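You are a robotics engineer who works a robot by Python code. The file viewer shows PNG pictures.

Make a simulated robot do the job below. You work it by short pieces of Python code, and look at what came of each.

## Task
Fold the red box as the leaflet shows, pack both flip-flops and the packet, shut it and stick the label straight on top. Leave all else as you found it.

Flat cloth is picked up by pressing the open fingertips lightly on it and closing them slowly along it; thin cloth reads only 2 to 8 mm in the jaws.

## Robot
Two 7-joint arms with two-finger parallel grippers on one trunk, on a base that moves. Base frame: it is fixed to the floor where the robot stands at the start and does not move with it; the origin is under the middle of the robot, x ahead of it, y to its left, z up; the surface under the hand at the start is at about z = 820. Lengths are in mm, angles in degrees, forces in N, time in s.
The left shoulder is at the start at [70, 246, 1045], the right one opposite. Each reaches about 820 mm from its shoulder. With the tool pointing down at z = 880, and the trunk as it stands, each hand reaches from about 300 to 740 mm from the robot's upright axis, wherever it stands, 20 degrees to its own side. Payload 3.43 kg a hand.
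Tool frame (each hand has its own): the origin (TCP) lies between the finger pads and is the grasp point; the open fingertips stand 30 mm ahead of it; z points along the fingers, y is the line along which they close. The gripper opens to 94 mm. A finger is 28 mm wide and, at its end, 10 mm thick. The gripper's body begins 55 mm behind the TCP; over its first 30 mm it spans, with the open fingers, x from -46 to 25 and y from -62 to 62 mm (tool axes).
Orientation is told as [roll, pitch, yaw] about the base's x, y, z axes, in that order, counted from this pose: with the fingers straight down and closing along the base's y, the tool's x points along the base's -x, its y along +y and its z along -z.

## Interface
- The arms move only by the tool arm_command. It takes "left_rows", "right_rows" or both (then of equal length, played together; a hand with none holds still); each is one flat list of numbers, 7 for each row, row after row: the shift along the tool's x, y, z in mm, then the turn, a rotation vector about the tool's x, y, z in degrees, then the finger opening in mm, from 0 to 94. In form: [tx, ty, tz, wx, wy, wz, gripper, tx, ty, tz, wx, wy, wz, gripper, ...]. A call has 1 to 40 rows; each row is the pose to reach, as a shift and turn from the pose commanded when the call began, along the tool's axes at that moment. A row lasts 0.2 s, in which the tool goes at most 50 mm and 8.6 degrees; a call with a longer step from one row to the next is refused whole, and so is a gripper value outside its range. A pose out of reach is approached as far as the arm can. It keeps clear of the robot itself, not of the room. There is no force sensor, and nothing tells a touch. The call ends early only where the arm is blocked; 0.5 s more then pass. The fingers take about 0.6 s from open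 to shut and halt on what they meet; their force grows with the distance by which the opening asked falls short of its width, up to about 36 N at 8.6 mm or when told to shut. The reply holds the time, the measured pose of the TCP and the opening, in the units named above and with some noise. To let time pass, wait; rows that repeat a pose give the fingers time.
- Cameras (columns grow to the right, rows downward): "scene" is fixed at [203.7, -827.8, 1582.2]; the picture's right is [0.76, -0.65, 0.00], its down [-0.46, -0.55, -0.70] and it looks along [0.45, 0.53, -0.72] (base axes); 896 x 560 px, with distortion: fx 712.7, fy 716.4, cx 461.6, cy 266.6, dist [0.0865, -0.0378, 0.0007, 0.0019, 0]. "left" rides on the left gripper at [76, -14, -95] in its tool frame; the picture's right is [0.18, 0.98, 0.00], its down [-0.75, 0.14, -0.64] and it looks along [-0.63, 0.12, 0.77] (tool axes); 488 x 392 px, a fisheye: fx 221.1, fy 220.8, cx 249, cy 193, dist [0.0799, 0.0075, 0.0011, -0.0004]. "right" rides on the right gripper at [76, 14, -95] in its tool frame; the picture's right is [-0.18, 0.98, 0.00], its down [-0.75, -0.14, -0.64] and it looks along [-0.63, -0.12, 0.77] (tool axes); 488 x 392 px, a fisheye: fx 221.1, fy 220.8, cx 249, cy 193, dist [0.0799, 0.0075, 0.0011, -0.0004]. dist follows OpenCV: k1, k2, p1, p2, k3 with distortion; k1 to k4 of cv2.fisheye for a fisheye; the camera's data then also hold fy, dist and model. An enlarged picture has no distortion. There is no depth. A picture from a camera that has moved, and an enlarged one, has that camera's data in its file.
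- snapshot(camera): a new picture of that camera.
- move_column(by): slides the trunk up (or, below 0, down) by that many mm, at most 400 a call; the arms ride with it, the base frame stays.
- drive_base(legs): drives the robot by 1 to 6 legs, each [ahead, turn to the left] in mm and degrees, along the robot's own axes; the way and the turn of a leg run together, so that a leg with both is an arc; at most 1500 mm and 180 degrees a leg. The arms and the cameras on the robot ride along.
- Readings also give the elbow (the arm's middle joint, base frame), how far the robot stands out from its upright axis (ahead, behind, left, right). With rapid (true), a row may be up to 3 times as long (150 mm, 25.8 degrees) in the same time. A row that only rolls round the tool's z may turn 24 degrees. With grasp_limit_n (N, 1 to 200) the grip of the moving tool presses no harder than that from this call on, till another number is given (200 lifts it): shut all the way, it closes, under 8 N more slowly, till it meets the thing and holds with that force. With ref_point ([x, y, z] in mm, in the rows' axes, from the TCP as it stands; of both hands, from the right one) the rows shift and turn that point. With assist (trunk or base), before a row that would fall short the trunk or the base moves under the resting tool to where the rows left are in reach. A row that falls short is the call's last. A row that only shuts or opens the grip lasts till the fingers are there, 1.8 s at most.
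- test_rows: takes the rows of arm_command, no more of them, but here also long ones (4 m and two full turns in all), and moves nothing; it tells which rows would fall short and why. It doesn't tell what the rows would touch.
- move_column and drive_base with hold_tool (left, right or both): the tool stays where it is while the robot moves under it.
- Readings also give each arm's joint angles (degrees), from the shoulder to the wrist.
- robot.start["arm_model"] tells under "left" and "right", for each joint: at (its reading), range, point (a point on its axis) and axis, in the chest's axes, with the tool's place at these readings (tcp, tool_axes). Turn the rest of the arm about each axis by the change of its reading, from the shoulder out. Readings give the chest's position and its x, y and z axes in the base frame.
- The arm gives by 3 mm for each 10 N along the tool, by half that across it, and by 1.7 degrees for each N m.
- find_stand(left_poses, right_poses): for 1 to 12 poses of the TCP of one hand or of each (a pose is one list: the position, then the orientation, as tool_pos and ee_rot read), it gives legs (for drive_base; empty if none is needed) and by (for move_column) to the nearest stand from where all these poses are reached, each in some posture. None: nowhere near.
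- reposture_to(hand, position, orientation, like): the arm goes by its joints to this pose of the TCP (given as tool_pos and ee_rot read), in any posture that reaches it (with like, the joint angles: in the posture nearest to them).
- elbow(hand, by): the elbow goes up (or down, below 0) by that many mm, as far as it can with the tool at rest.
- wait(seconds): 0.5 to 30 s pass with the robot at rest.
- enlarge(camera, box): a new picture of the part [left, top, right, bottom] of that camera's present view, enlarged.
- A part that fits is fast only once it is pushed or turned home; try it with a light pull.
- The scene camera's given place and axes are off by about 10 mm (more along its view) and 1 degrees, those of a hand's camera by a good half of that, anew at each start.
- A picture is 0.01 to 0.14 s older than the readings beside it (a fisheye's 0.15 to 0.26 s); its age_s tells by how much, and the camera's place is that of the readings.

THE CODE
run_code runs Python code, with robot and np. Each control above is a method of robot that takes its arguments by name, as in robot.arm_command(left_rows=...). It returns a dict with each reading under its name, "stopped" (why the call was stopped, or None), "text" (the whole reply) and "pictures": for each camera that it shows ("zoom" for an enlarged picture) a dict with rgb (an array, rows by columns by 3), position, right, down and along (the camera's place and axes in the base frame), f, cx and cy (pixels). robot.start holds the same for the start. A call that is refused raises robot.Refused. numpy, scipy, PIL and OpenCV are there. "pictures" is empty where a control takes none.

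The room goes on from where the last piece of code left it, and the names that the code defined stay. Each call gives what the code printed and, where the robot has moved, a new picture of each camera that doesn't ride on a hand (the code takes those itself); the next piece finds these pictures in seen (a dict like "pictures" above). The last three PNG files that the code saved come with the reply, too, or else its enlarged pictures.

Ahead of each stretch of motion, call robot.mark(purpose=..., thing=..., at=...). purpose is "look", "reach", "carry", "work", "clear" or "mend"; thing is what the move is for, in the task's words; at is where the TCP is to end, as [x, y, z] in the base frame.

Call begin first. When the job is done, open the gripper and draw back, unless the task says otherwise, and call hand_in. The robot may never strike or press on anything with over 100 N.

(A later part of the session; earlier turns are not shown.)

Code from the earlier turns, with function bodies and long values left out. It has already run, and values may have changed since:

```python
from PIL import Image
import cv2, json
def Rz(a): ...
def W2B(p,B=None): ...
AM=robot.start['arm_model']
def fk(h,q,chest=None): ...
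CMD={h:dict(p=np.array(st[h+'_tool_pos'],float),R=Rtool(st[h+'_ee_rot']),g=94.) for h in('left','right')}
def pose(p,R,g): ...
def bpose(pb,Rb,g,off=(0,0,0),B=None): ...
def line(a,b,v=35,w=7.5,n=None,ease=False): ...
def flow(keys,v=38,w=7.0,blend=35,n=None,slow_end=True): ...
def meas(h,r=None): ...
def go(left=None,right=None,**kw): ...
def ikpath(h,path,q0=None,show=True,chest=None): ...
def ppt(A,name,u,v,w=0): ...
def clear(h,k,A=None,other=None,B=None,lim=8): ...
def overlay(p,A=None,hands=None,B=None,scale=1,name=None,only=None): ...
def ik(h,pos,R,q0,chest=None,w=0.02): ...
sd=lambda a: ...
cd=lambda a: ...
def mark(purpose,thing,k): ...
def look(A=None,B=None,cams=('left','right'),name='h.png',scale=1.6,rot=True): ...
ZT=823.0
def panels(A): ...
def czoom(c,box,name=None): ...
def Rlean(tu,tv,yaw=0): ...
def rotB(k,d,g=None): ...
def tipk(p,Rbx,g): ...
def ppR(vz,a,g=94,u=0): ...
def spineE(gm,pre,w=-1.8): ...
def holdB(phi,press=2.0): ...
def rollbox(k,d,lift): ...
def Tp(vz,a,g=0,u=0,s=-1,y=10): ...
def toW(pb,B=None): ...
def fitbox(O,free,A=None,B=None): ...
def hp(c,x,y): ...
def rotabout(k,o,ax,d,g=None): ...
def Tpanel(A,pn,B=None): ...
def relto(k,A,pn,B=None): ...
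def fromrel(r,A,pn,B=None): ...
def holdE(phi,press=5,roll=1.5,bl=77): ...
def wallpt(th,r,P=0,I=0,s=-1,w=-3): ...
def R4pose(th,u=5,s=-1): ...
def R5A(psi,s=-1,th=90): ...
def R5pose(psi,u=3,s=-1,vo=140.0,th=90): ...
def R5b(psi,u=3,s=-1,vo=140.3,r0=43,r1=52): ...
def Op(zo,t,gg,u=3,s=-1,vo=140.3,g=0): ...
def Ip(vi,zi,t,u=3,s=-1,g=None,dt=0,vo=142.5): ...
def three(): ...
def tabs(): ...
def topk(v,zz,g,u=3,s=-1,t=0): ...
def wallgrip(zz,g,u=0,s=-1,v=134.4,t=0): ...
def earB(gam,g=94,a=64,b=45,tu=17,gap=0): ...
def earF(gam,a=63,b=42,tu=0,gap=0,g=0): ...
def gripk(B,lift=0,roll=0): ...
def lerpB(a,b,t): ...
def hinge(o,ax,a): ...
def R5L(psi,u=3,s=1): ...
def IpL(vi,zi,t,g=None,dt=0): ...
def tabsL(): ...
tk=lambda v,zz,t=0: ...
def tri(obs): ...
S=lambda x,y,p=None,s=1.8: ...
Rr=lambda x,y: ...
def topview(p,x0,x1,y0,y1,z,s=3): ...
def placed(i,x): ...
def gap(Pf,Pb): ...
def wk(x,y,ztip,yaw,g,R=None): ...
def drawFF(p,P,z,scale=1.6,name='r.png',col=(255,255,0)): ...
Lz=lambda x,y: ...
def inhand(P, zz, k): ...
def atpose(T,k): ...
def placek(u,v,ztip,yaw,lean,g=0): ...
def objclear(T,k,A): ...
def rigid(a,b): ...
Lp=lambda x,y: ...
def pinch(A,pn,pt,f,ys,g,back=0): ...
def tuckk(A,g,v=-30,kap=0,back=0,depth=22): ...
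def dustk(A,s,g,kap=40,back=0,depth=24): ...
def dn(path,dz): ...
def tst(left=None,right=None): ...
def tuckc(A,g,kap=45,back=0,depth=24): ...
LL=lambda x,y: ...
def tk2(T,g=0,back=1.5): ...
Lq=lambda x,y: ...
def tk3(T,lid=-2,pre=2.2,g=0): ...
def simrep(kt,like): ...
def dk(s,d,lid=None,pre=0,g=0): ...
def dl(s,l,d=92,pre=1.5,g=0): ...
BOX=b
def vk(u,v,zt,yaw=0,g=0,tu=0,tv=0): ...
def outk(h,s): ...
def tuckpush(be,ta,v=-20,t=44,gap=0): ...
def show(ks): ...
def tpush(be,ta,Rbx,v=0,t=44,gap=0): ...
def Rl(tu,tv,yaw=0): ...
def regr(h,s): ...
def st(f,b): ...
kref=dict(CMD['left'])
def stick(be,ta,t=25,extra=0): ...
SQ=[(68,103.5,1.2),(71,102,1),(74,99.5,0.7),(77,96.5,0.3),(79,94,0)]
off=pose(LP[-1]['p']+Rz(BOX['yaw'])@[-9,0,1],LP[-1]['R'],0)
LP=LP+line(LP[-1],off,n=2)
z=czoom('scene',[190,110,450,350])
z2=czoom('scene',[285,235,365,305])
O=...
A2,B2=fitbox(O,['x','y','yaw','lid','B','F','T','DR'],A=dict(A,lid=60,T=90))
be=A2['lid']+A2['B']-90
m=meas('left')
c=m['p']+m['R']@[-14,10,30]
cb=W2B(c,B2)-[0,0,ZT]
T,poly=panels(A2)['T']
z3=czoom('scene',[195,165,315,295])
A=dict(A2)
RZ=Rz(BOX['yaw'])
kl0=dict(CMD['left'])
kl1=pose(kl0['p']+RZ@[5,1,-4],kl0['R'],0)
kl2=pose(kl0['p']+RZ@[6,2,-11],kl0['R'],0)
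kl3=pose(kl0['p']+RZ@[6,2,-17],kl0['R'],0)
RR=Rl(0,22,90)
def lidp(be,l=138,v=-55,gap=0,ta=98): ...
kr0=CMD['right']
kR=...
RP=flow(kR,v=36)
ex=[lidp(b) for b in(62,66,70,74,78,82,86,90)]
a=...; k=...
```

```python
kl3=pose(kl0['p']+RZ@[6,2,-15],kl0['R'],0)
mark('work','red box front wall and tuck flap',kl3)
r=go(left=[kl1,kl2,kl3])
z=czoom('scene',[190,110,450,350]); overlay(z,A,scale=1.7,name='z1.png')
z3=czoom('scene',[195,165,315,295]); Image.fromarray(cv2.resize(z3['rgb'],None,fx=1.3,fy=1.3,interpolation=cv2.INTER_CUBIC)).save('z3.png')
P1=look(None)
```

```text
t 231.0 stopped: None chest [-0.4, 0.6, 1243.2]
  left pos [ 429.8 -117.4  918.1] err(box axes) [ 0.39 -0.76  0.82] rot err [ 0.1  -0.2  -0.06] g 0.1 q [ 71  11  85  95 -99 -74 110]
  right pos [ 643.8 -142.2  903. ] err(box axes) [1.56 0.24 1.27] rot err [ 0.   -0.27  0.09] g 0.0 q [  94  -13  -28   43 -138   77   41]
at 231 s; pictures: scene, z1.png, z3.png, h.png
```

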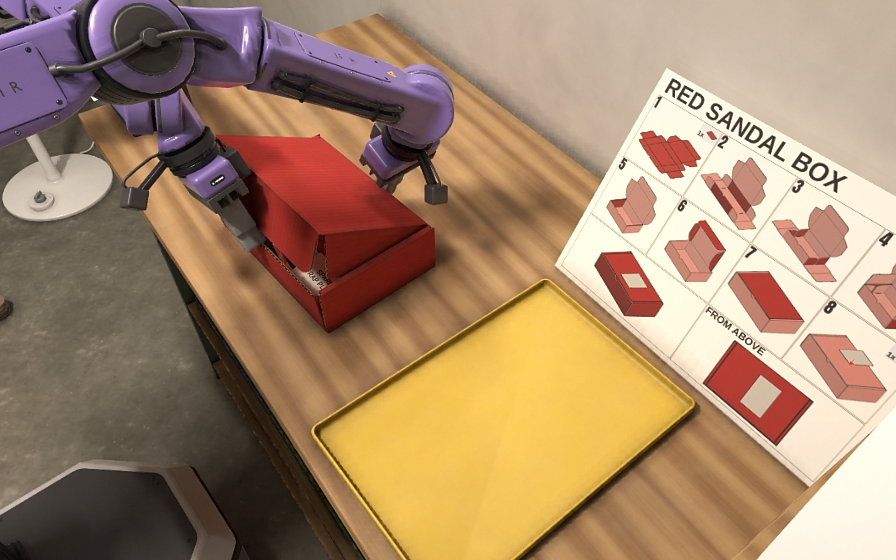

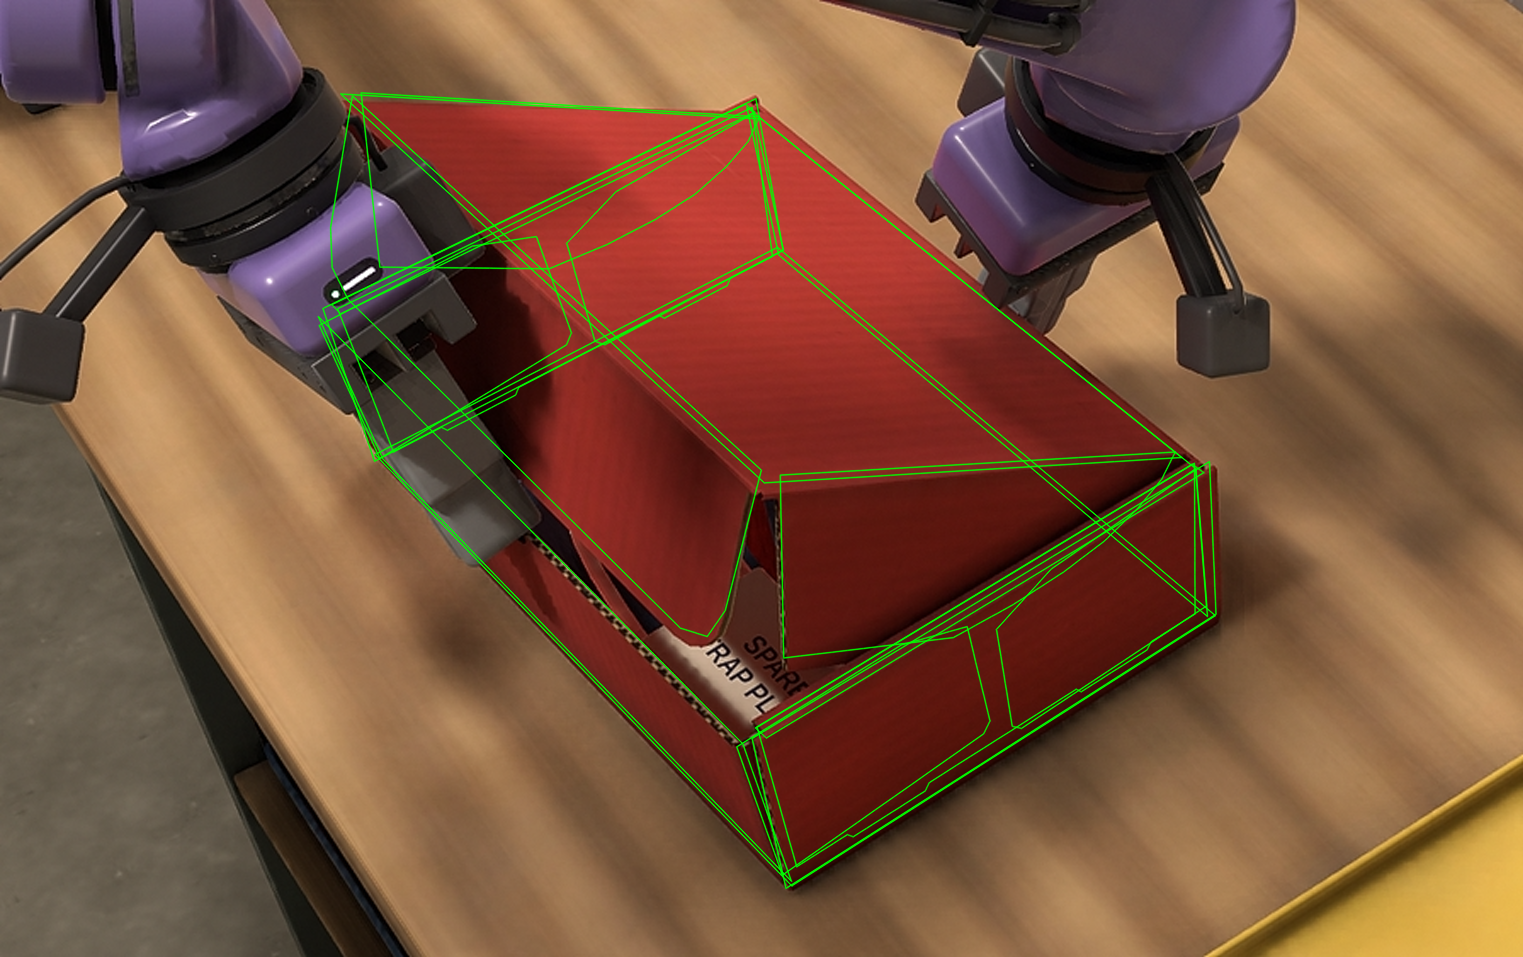

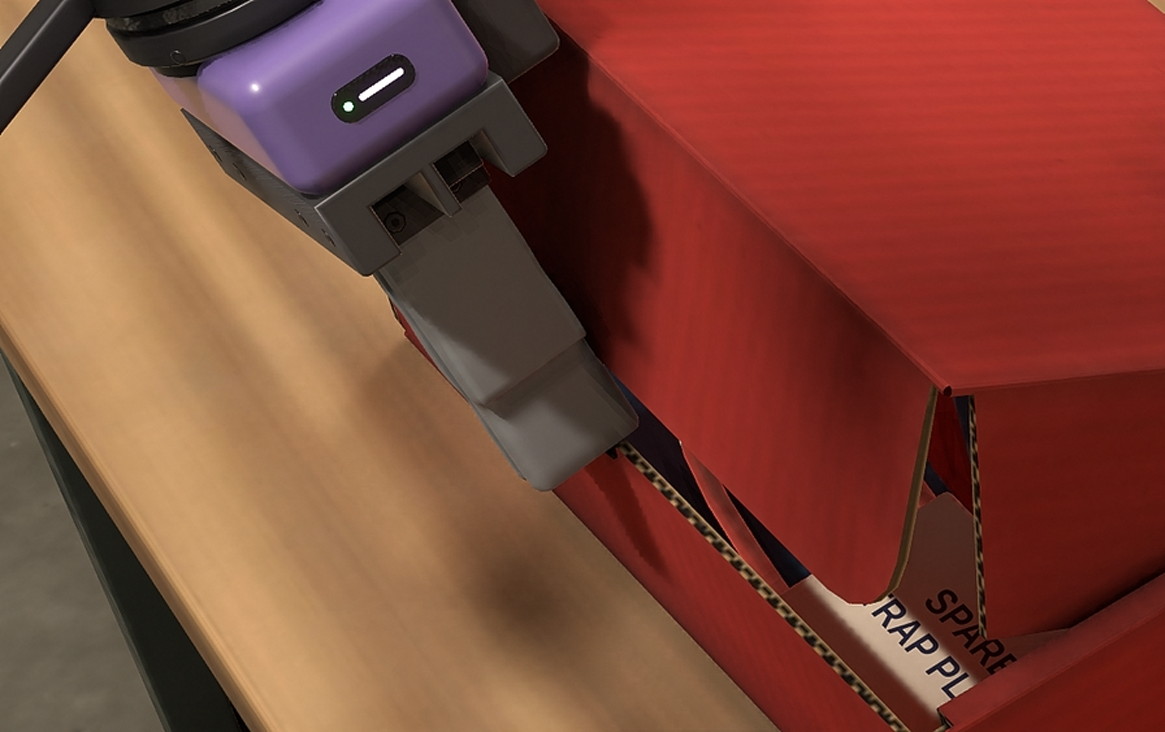

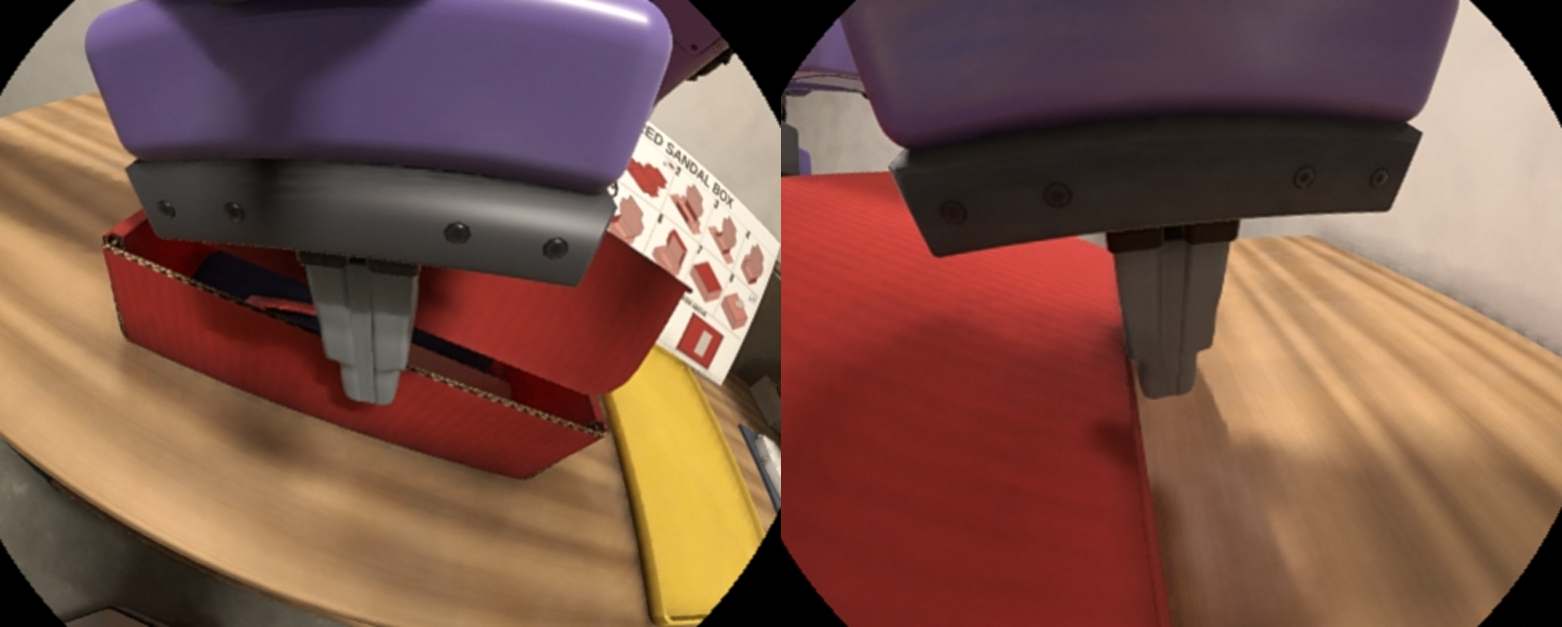

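```python
kl3=pose(kl0['p']+RZ@[6.5,2,-20],kl0['R'],0)
mark('work','red box front wall and tuck flap',kl3)
r=go(left=[kl3])
z3=czoom('scene',[195,165,315,295]); Image.fromarray(cv2.resize(z3['rgb'],None,fx=1.3,fy=1.3,interpolation=cv2.INTER_CUBIC)).save('z3.png')
```

```text
t 231.5 stopped: None chest [-0.2, 0.0, 1245.0]
  left pos [ 427.5 -118.4  917.4] err(box axes) [-2.43 -1.7   5.12] rot err [-0.29 -0.4  -0.03] g 0.1 q [  71   11   84   95 -100  -73  110]
  right pos [ 643.6 -142.2  903.1] err(box axes) [1.36 0.25 1.37] rot err [ 0.   -0.27  0.19] g 0.0 q [  94  -13  -28   43 -138   77   41]
at 232 s; pictures: scene, z3.png
```

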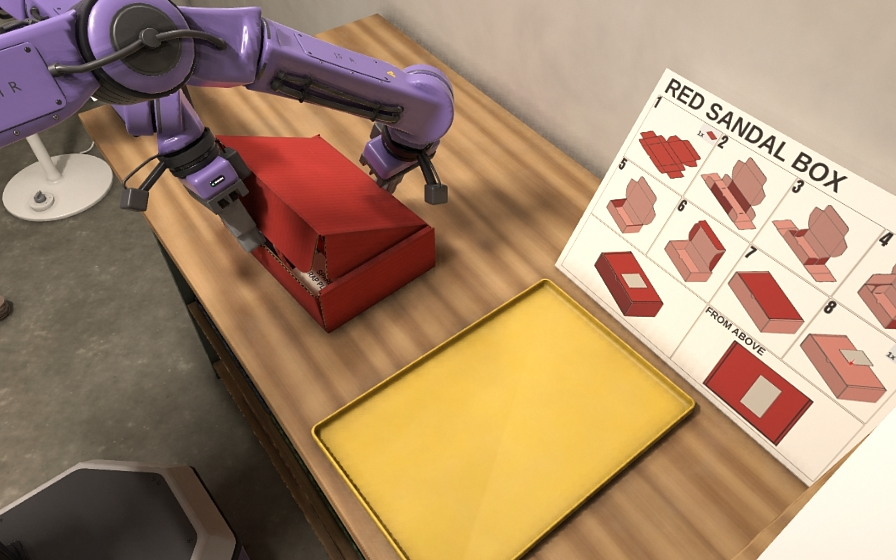

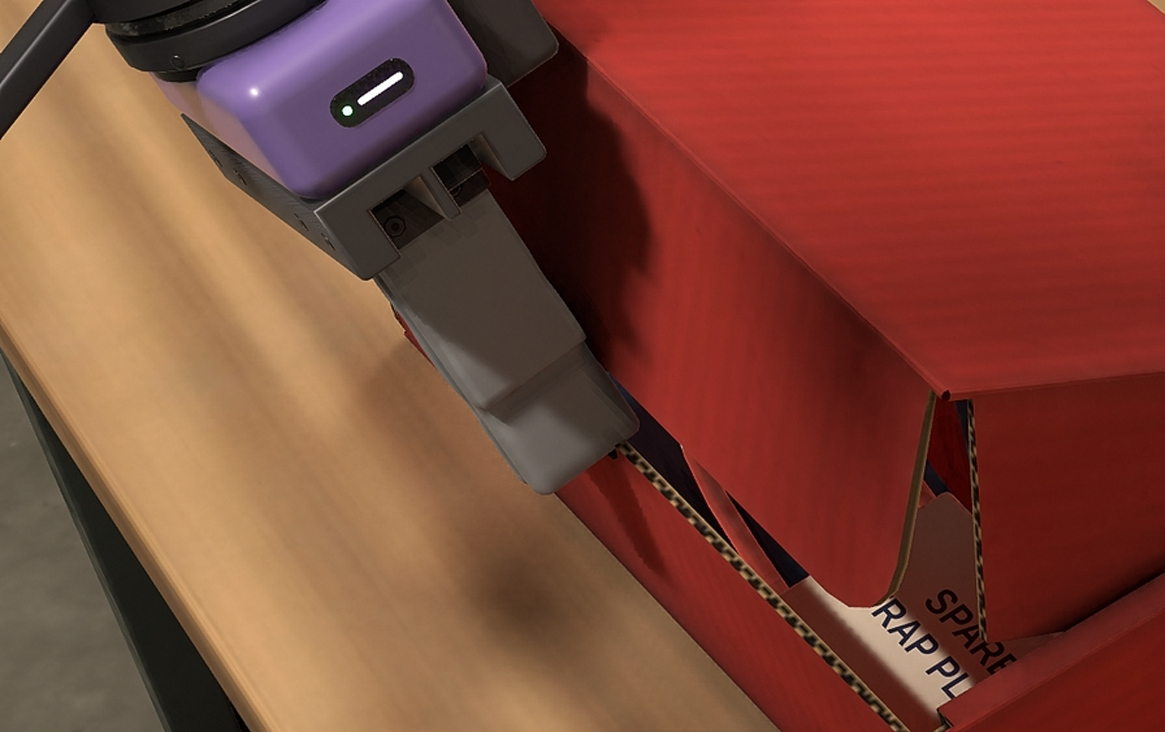

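```python
kr0=CMD['right']
kR=[kr0,pose(kr0['p']+RZ@[10,-6,14],kr0['R'],0),pose(kr0['p']+RZ@[2,-22,62],kr0['R'],0),lidp(61,gap=22,l=120)[0],lidp(61,gap=6)[0]]
ex=[lidp(b) for b in(62,65,68,71,74,76)]
RP=flow(kR,v=36)+[e[0] for e in ex]
mark('work','red box lid',RP[-1])
r=go(right=RP)
A=dict(ex[-1][1],T=94)
z=czoom('scene',[190,110,450,350]); overlay(z,A,scale=1.7,name='z1.png')
z2=czoom('scene',[285,235,365,305]); Image.fromarray(cv2.resize(z2['rgb'],None,fx=1.3,fy=1.3,interpolation=cv2.INTER_CUBIC)).save('z2.png')
P1=look(None)
```

```text
t 234.6 stopped: None chest [-1.1, -0.3, 1244.9]
  left pos [ 429.8 -119.2  916.6] err(box axes) [-0.16 -2.56  4.32] rot err [-0.29 -0.4  -0.03] g 0.1 q [  70   11   84   94 -100  -73  109]
  right pos [ 505.2 -178.   965.4] err(box axes) [ 0.19 -0.79  1.14] rot err [0.2 0.  0.3] g 0.0 q [ 130  -12   -9   99 -138   54   32]
at 235 s; pictures: scene, z1.png, z2.png, h.png
```

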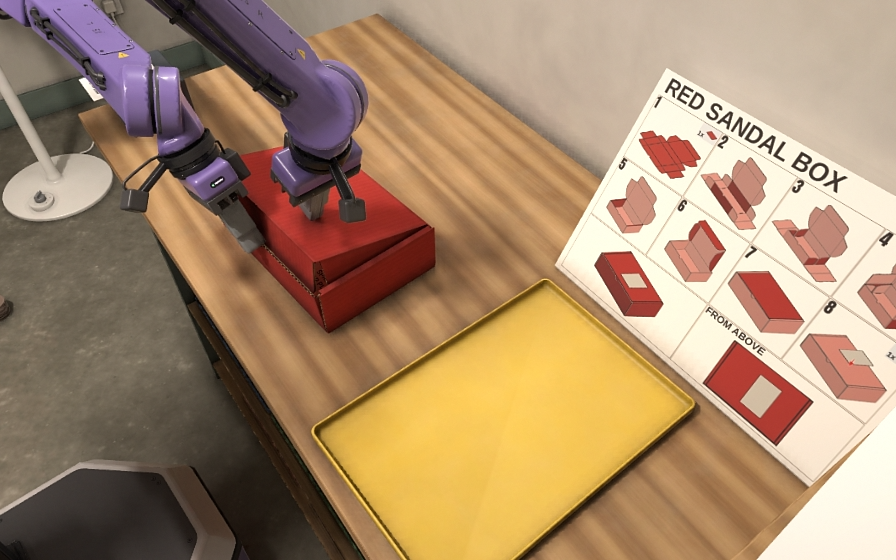

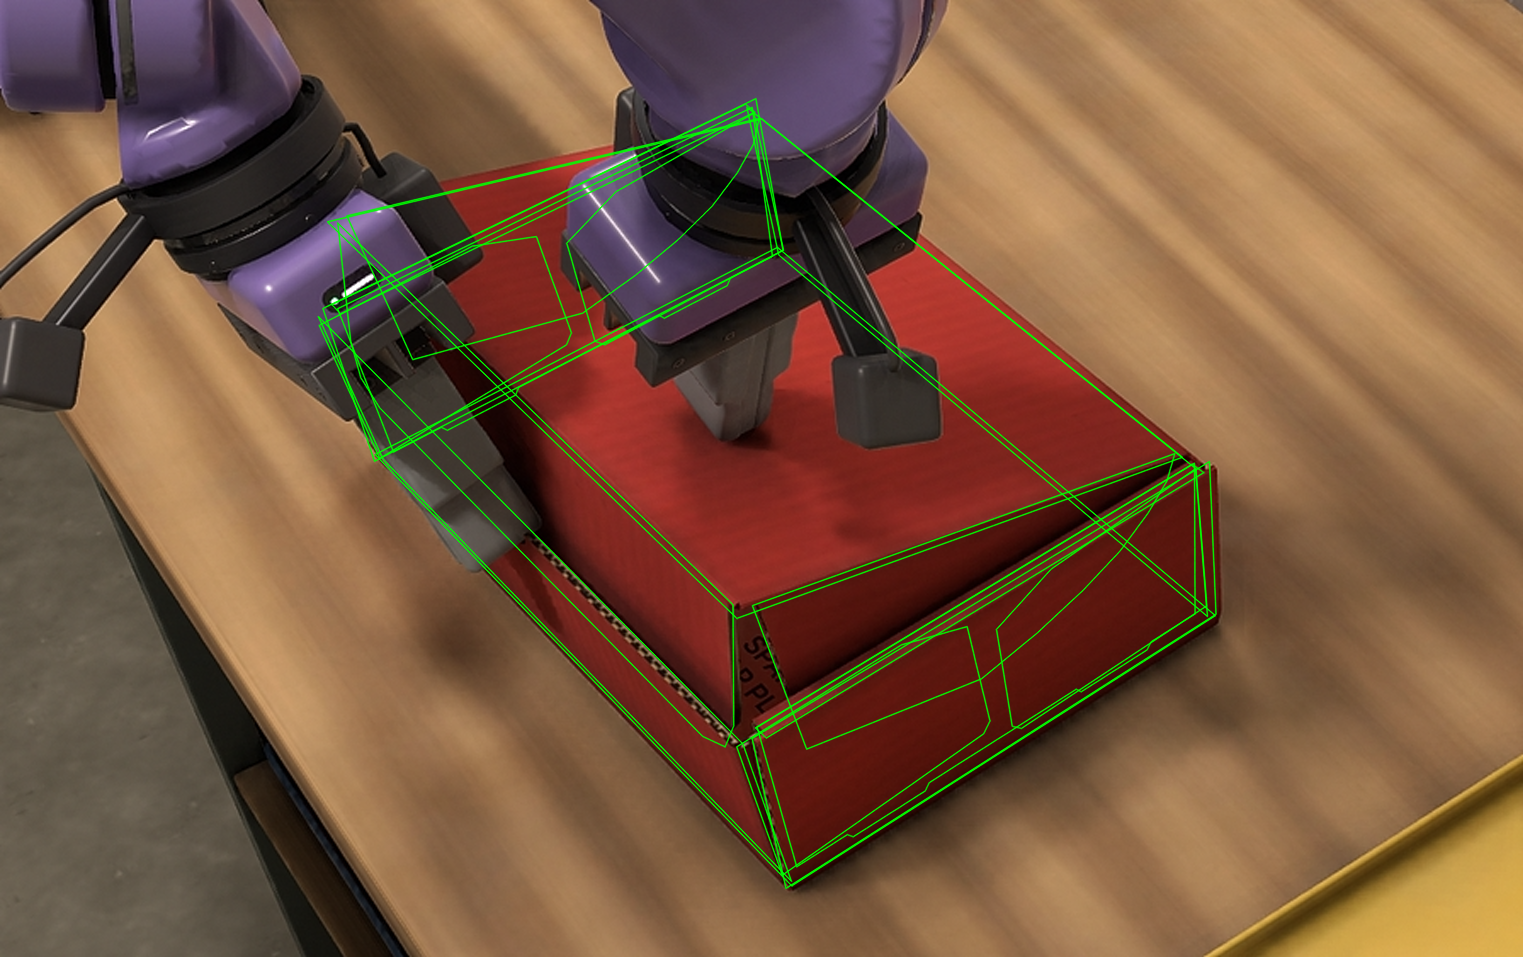

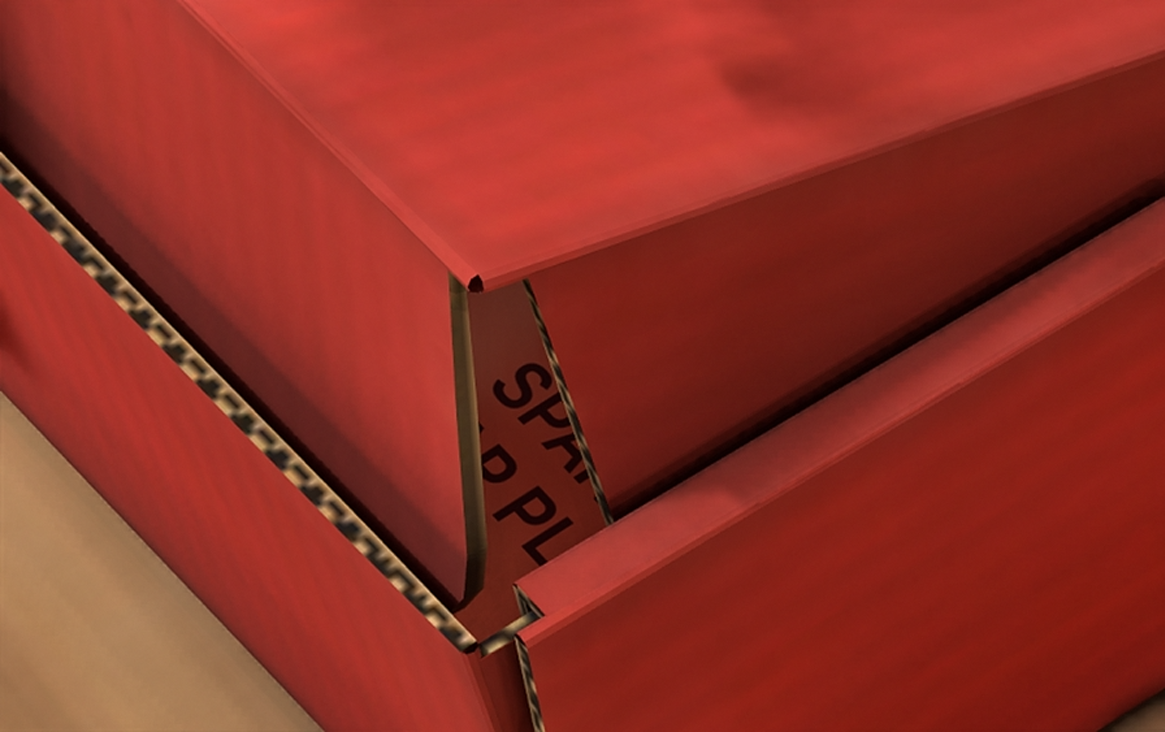

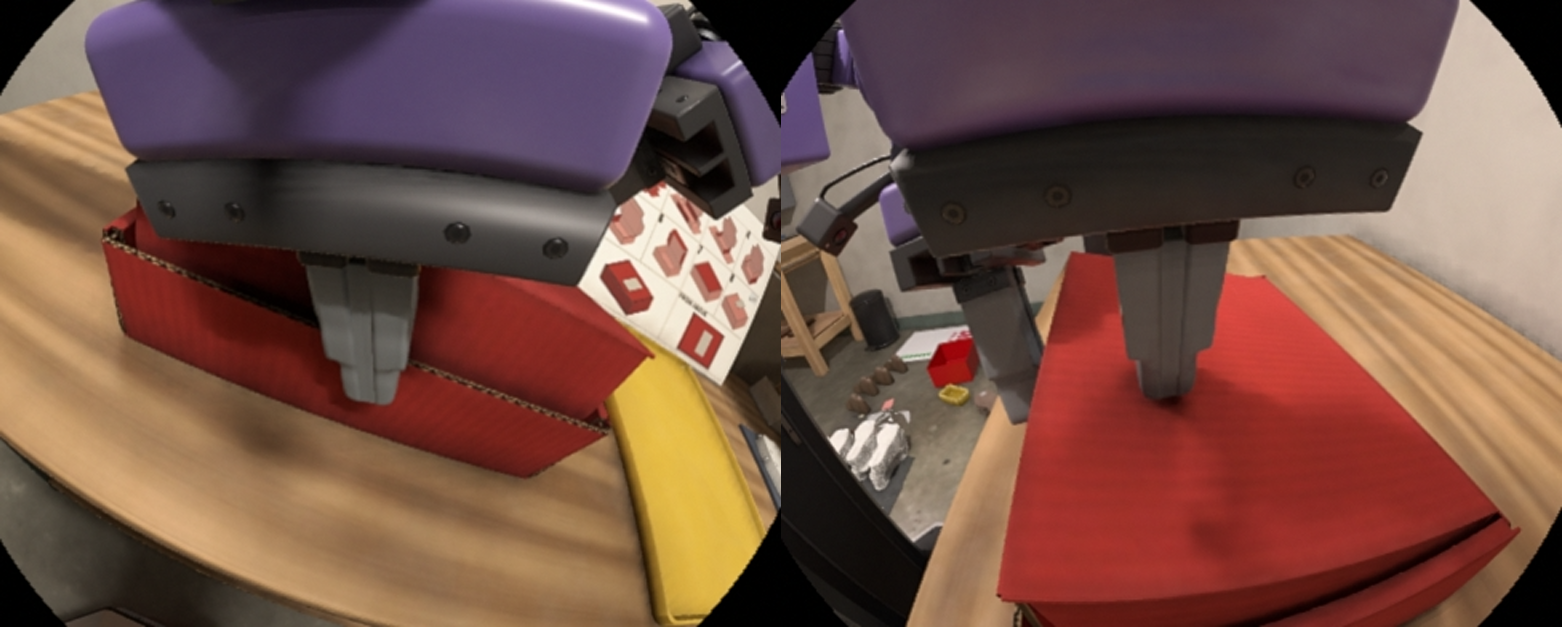

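```python
print(np.array(AM['left']['range']).tolist())
def Rh(yaw,pitch,side):
    """horizontal hand: fingers along yaw, nose down by pitch, camera to the left (side=+1) or right (-1)"""
    z_=np.array([cd(yaw)*cd(pitch),sd(yaw)*cd(pitch),-sd(pitch)]); x_=side*np.array([-sd(yaw),cd(yaw),0.]); return np.c_[x_,np.cross(z_,x_),z_]
rng=np.random.default_rng(0); lo,hi=np.array(AM['left']['range']).T
for side in(1,-1):
  for dy in(0,-15):
    R1=Rh(-3.2+dy,0,side); p1=np.array([418,360.6,893.6])-R1[:,2]*30
    R2=Rh(1.5+dy,8,side); p2=toW([-41,-20,88])-R2[:,2]*30
    sol=[]
    for i in range(40):
        q,e1,e2=ik('left',p1,R1,lo+(hi-lo)*rng.random(7))
        if e1<1 and e2<1:
            path=flow([pose(p1,R1,0),pose(p1+[-60,0,50],R1,0),pose(p2+[0,60,50],R2,0),pose(p2,R2,0)])
            qs=[q]; ok=True
            for k in path:
                q2,e1,e2=ik('left',k['p'],k['R'],qs[-1]); qs.append(q2); ok&=(e1<1 and e2<1)
            m=min(np.min(np.array(qs)-lo),np.min(hi-np.array(qs)))
            sol.append((round(m,1),ok,np.round(q).astype(int).tolist(),np.round(qs[-1]).astype(int).tolist(),np.round(fk('left',q)[2][3]).astype(int).tolist()))
    print('side',side,'dy',dy)
    for s in sorted(sol,reverse=True)[:5]: print('  ',s)
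```

```text
[[-66.0, 170.0], [-23.0, 147.0], [-147.0, 147.0], [2.0, 144.0], [-164.0, 164.0], [-164.0, 164.0], [-172.0, 172.0]]
side 1 dy 0
   (np.float64(1.8), np.False_, [148, 106, -32, 113, 109, -70, 75], [166, 145, -53, 125, 122, -39, 3], [39, 519, 1150])
   (np.float64(1.2), np.False_, [-24, 77, 138, 113, -109, 74, -145], [2, -11, 127, 72, -122, 55, -171], [54, 523, 1157])
   (np.float64(0.9), np.True_, [26, 81, 83, 113, 124, -86, 82], [32, -8, 93, 72, 160, -100, 37], [100, 527, 1175])
   (np.float64(0.8), np.True_, [87, 23, -10, 113, -135, -163, 161], [70, -21, 51, 72, -136, -119, 77], [331, 364, 1202])
   (np.float64(0.7), np.False_, [132, 144, 4, 113, -140, 33, -115], [168, 146, -53, 118, -97, 35, -171], [-85, 418, 1068])
side 1 dy -15
   (np.float64(12.3), np.True_, [13, 84, 100, 107, 100, -74, 94], [26, 2, 100, 84, 144, -75, 20], [86, 531, 1189])
   (np.float64(12.3), np.True_, [12, 84, 100, 107, 100, -74, 94], [26, 2, 100, 84, 144, -75, 20], [86, 531, 1189])
   (np.float64(7.0), np.True_, [26, 84, 85, 107, 102, -75, 94], [33, 3, 93, 84, 152, -81, 26], [92, 531, 1192])
   (np.float64(0.7), np.False_, [150, 100, -34, 107, -125, 67, -124], [169, 146, -51, 117, -98, 25, -166], [58, 529, 1177])
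   (np.float64(0.5), np.False_, [170, 97, -56, 107, 97, -71, 93], [169, 142, -51, 125, 125, -30, -2], [75, 531, 1184])
side -1 dy 0
   (np.float64(11.5), np.True_, [78, 71, 25, 113, -103, 102, 28], [52, -11, 71, 72, -62, 115, -18], [167, 516, 1196])
   (np.float64(11.5), np.True_, [59, 78, 48, 113, -104, 93, 30], [46, -10, 77, 72, -68, 111, -21], [129, 524, 1185])
   (np.float64(11.5), np.True_, [51, 79, 57, 113, -105, 91, 31], [43, -9, 81, 72, -71, 109, -22], [120, 526, 1182])
   (np.float64(11.4), np.True_, [35, 80, 74, 113, -105, 87, 32], [36, -8, 88, 72, -78, 103, -24], [106, 527, 1178])
   (np.float64(11.4), np.True_, [17, 81, 94, 113, -106, 84, 33], [27, -9, 98, 72, -86, 95, -25], [93, 527, 1173])
side -1 dy -15
   (np.float64(12.3), np.True_, [93, 50, -4, 107, -110, 120, 35], [67, -6, 57, 84, -49, 104, -3], [254, 469, 1224])
   (np.float64(12.3), np.True_, [29, 84, 82, 107, -120, 76, 52], [35, 3, 91, 84, -73, 83, -19], [94, 531, 1192])
   (np.float64(12.3), np.True_, [-8, 83, 122, 107, -122, 71, 54], [14, -1, 112, 84, -84, 64, -24], [76, 531, 1185])
   (np.float64(2.2), np.True_, [35, 84, 76, 107, 103, -76, -86], [37, 3, 88, 84, 158, -85, -149], [96, 531, 1193])
   (np.float64(2.2), np.False_, [86, 75, 17, 107, 118, -90, -81], [167, 143, -51, 124, 113, -29, -170], [153, 523, 1211])
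at 235 s; pictures: none, as the robot has not moved
```

```python
k0=CMD['left']
kL=[k0,pose(k0['p']+RZ@[-3,0,11],k0['R'],0),pose(k0['p']+RZ@[-30,14,22],k0['R'],0),pose(k0['p']+RZ@[-45,70,50],k0['R'],0)]
kL[1]['blend']=4
LP=[kL[1]]+flow(kL[1:],v=22)
ex=[lidp(b) for b in(76.5,78,81,84,87,89.5,91.3)]
RP=[e[0] for e in ex]
print(tst(LP,RP))
mark('work','red box lid',RP[-1])
r=go(left=LP,right=RP)
A=dict(lidp(90)[1],T=90)
z=czoom('scene',[190,130,450,350]); overlay(z,A,scale=1.7,name='z1.png',only=('lid','F','SR'))
z2=czoom('scene',[285,255,365,325]); Image.fromarray(cv2.resize(z2['rgb'],None,fx=1.3,fy=1.3,interpolation=cv2.INTER_CUBIC)).save('z2.png')
P1=look(None)
```

```text
every row is in reach
t 237.3 stopped: None chest [-1.6, 1.1, 1243.9]
  left pos [382.4 -49.6 962. ] err(box axes) [-0.72 -1.74 -0.28] rot err [-0.1  -0.2   0.01] g 0.1 q [ 75  26  85 117 -97 -79 117]
  right pos [ 500.7 -177.4  934.3] err(box axes) [ 0.18 -0.07  6.52] rot err [ 0.   -0.19  0.23] g 0.0 q [ 125  -11   -9   98 -135   50   30]
at 239 s; pictures: scene, z1.png, z2.png, h.png
```

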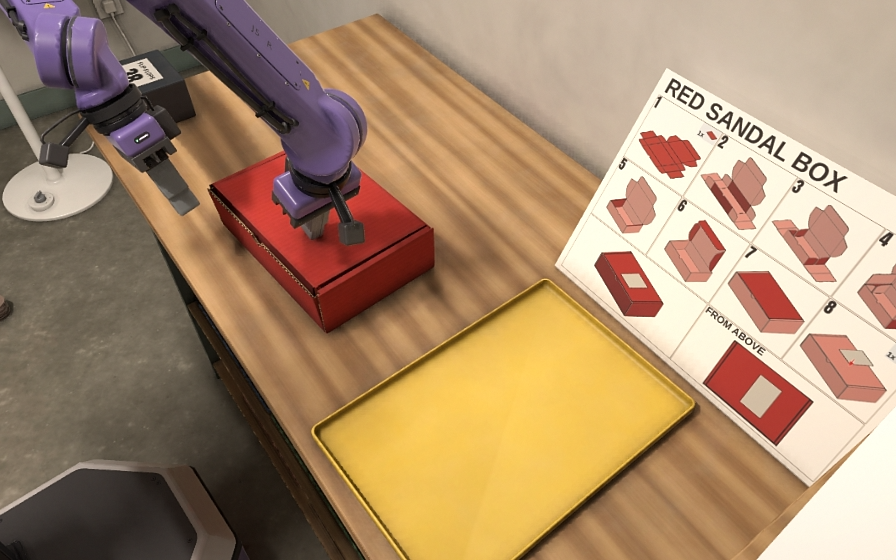

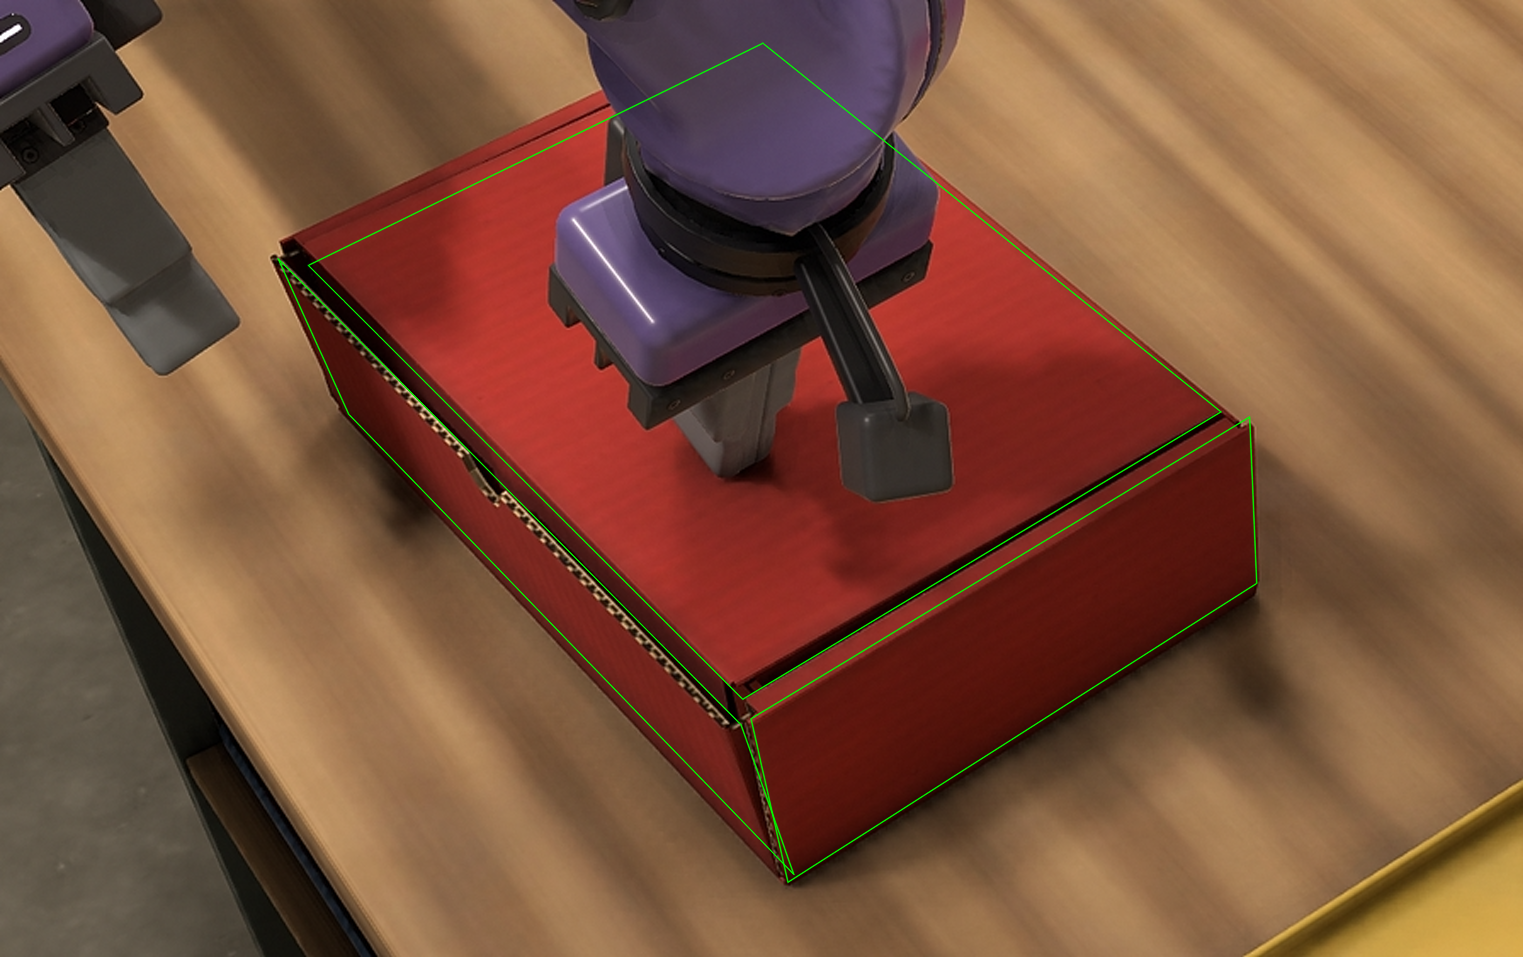

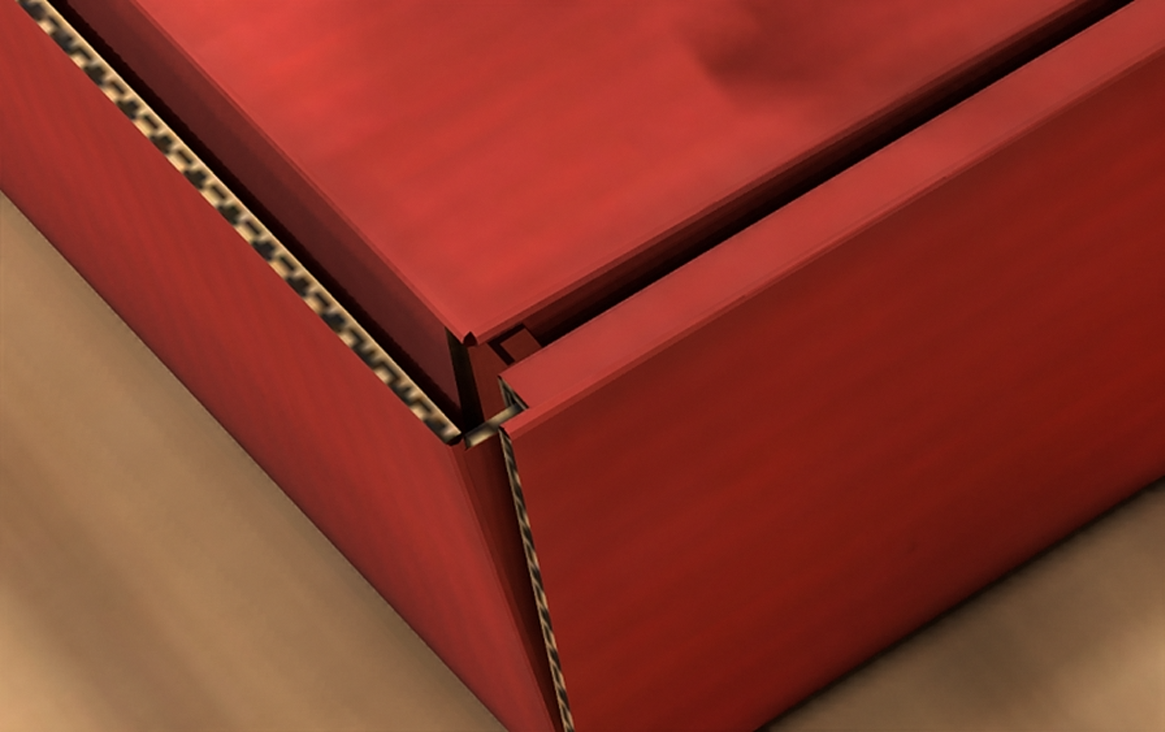

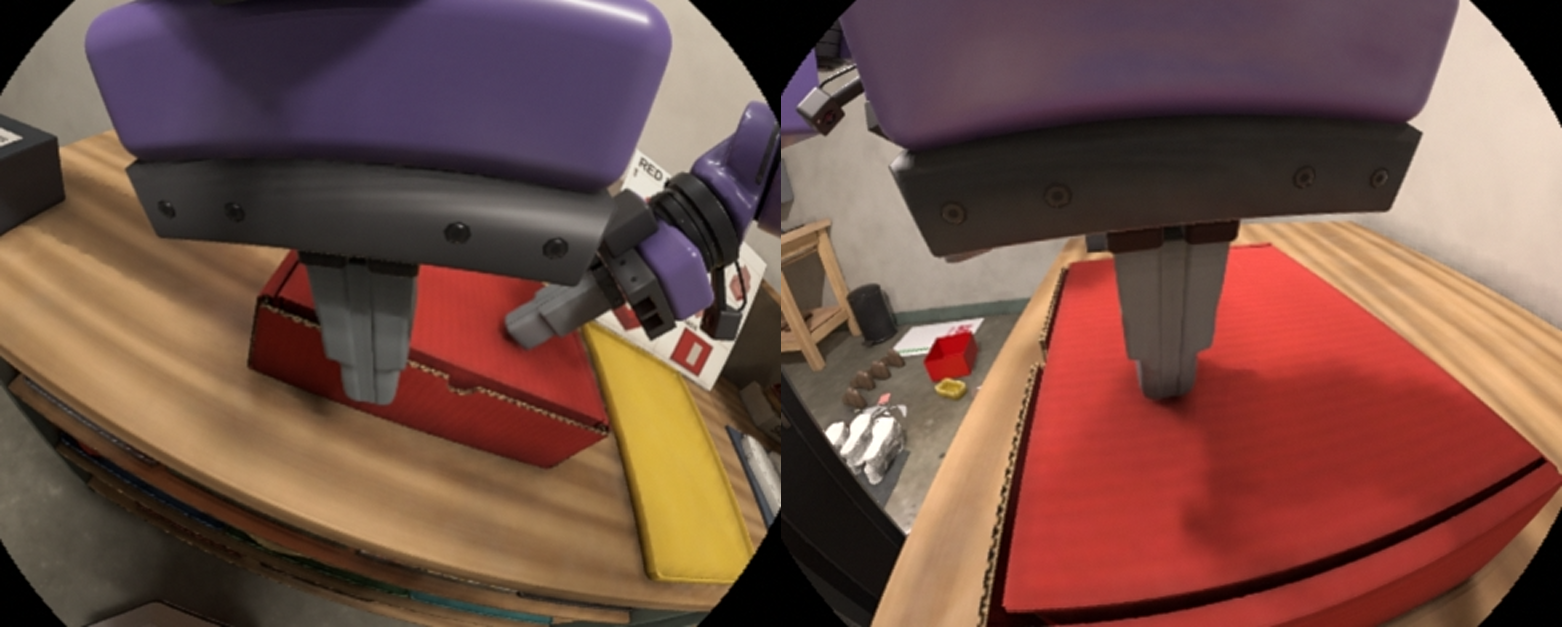

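```python
O=[(z2,1.3,(470,338),'lid',(344.5,-126.4,-1.5)),(z2,1.3,(460,440),'F',(-165.6,-134.8,-1.5)),(z2,1.3,(508,432),'SR',(-92.7,-213.2,-1.5)),(z,1.7,(275,258),'F',(-165.6,134.8,-1.5)),(z,1.7,(282,243),'SL',(-92.7,213.2,-1.5)),
(z,1.7,(1251,424),'SR',(92.7,-213.2,-1.5)),(z,1.7,(788,886),'SR',(-92.7,-137.5,-3)),(z,1.7,(1256,593),'SR',(92.7,-137.5,-3)),(z,1.7,(1224,412),'lid',(166.1,-126.4,-1.5))]
A2,B2=fitbox(O,['x','y','yaw','lid','B','F'],A=A)
print('beta',A2['lid']+A2['B']-90,'E',ppt(A2,'lid',344.5,0,-3))
z3=czoom('scene',[195,165,275,225]); Image.fromarray(cv2.resize(z3['rgb'],None,fx=1.3,fy=1.3,interpolation=cv2.INTER_CUBIC)).save('z3.png')
z4=czoom('scene',[380,200,460,260]); Image.fromarray(cv2.resize(z4['rgb'],None,fx=1.3,fy=1.3,interpolation=cv2.INTER_CUBIC)).save('z4.png')
zl=czoom('left',[80,70,360,250]); Image.fromarray(cv2.resize(zl['rgb'],None,fx=2.4,fy=2.4,interpolation=cv2.INTER_CUBIC)[::-1,::-1]).save('z5.png')
m=meas('right'); print(W2B(m['p']+m['R']@[14,10,30],B2)-[0,0,ZT])
```

```text
{'x': 537.9, 'y': -123.1, 'yaw': 0.9, 'lid': 87.5, 'B': 91.0, 'F': 85.4} res [0.68 0.38 0.74 0.25 0.39 0.33 0.93 1.39 1.13]
beta 88.52185533017962 E [-88.42   0.    79.47]
[-47.84 -55.6   78.21]
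at 239 s; pictures: z3.png, z4.png, z5.png
```

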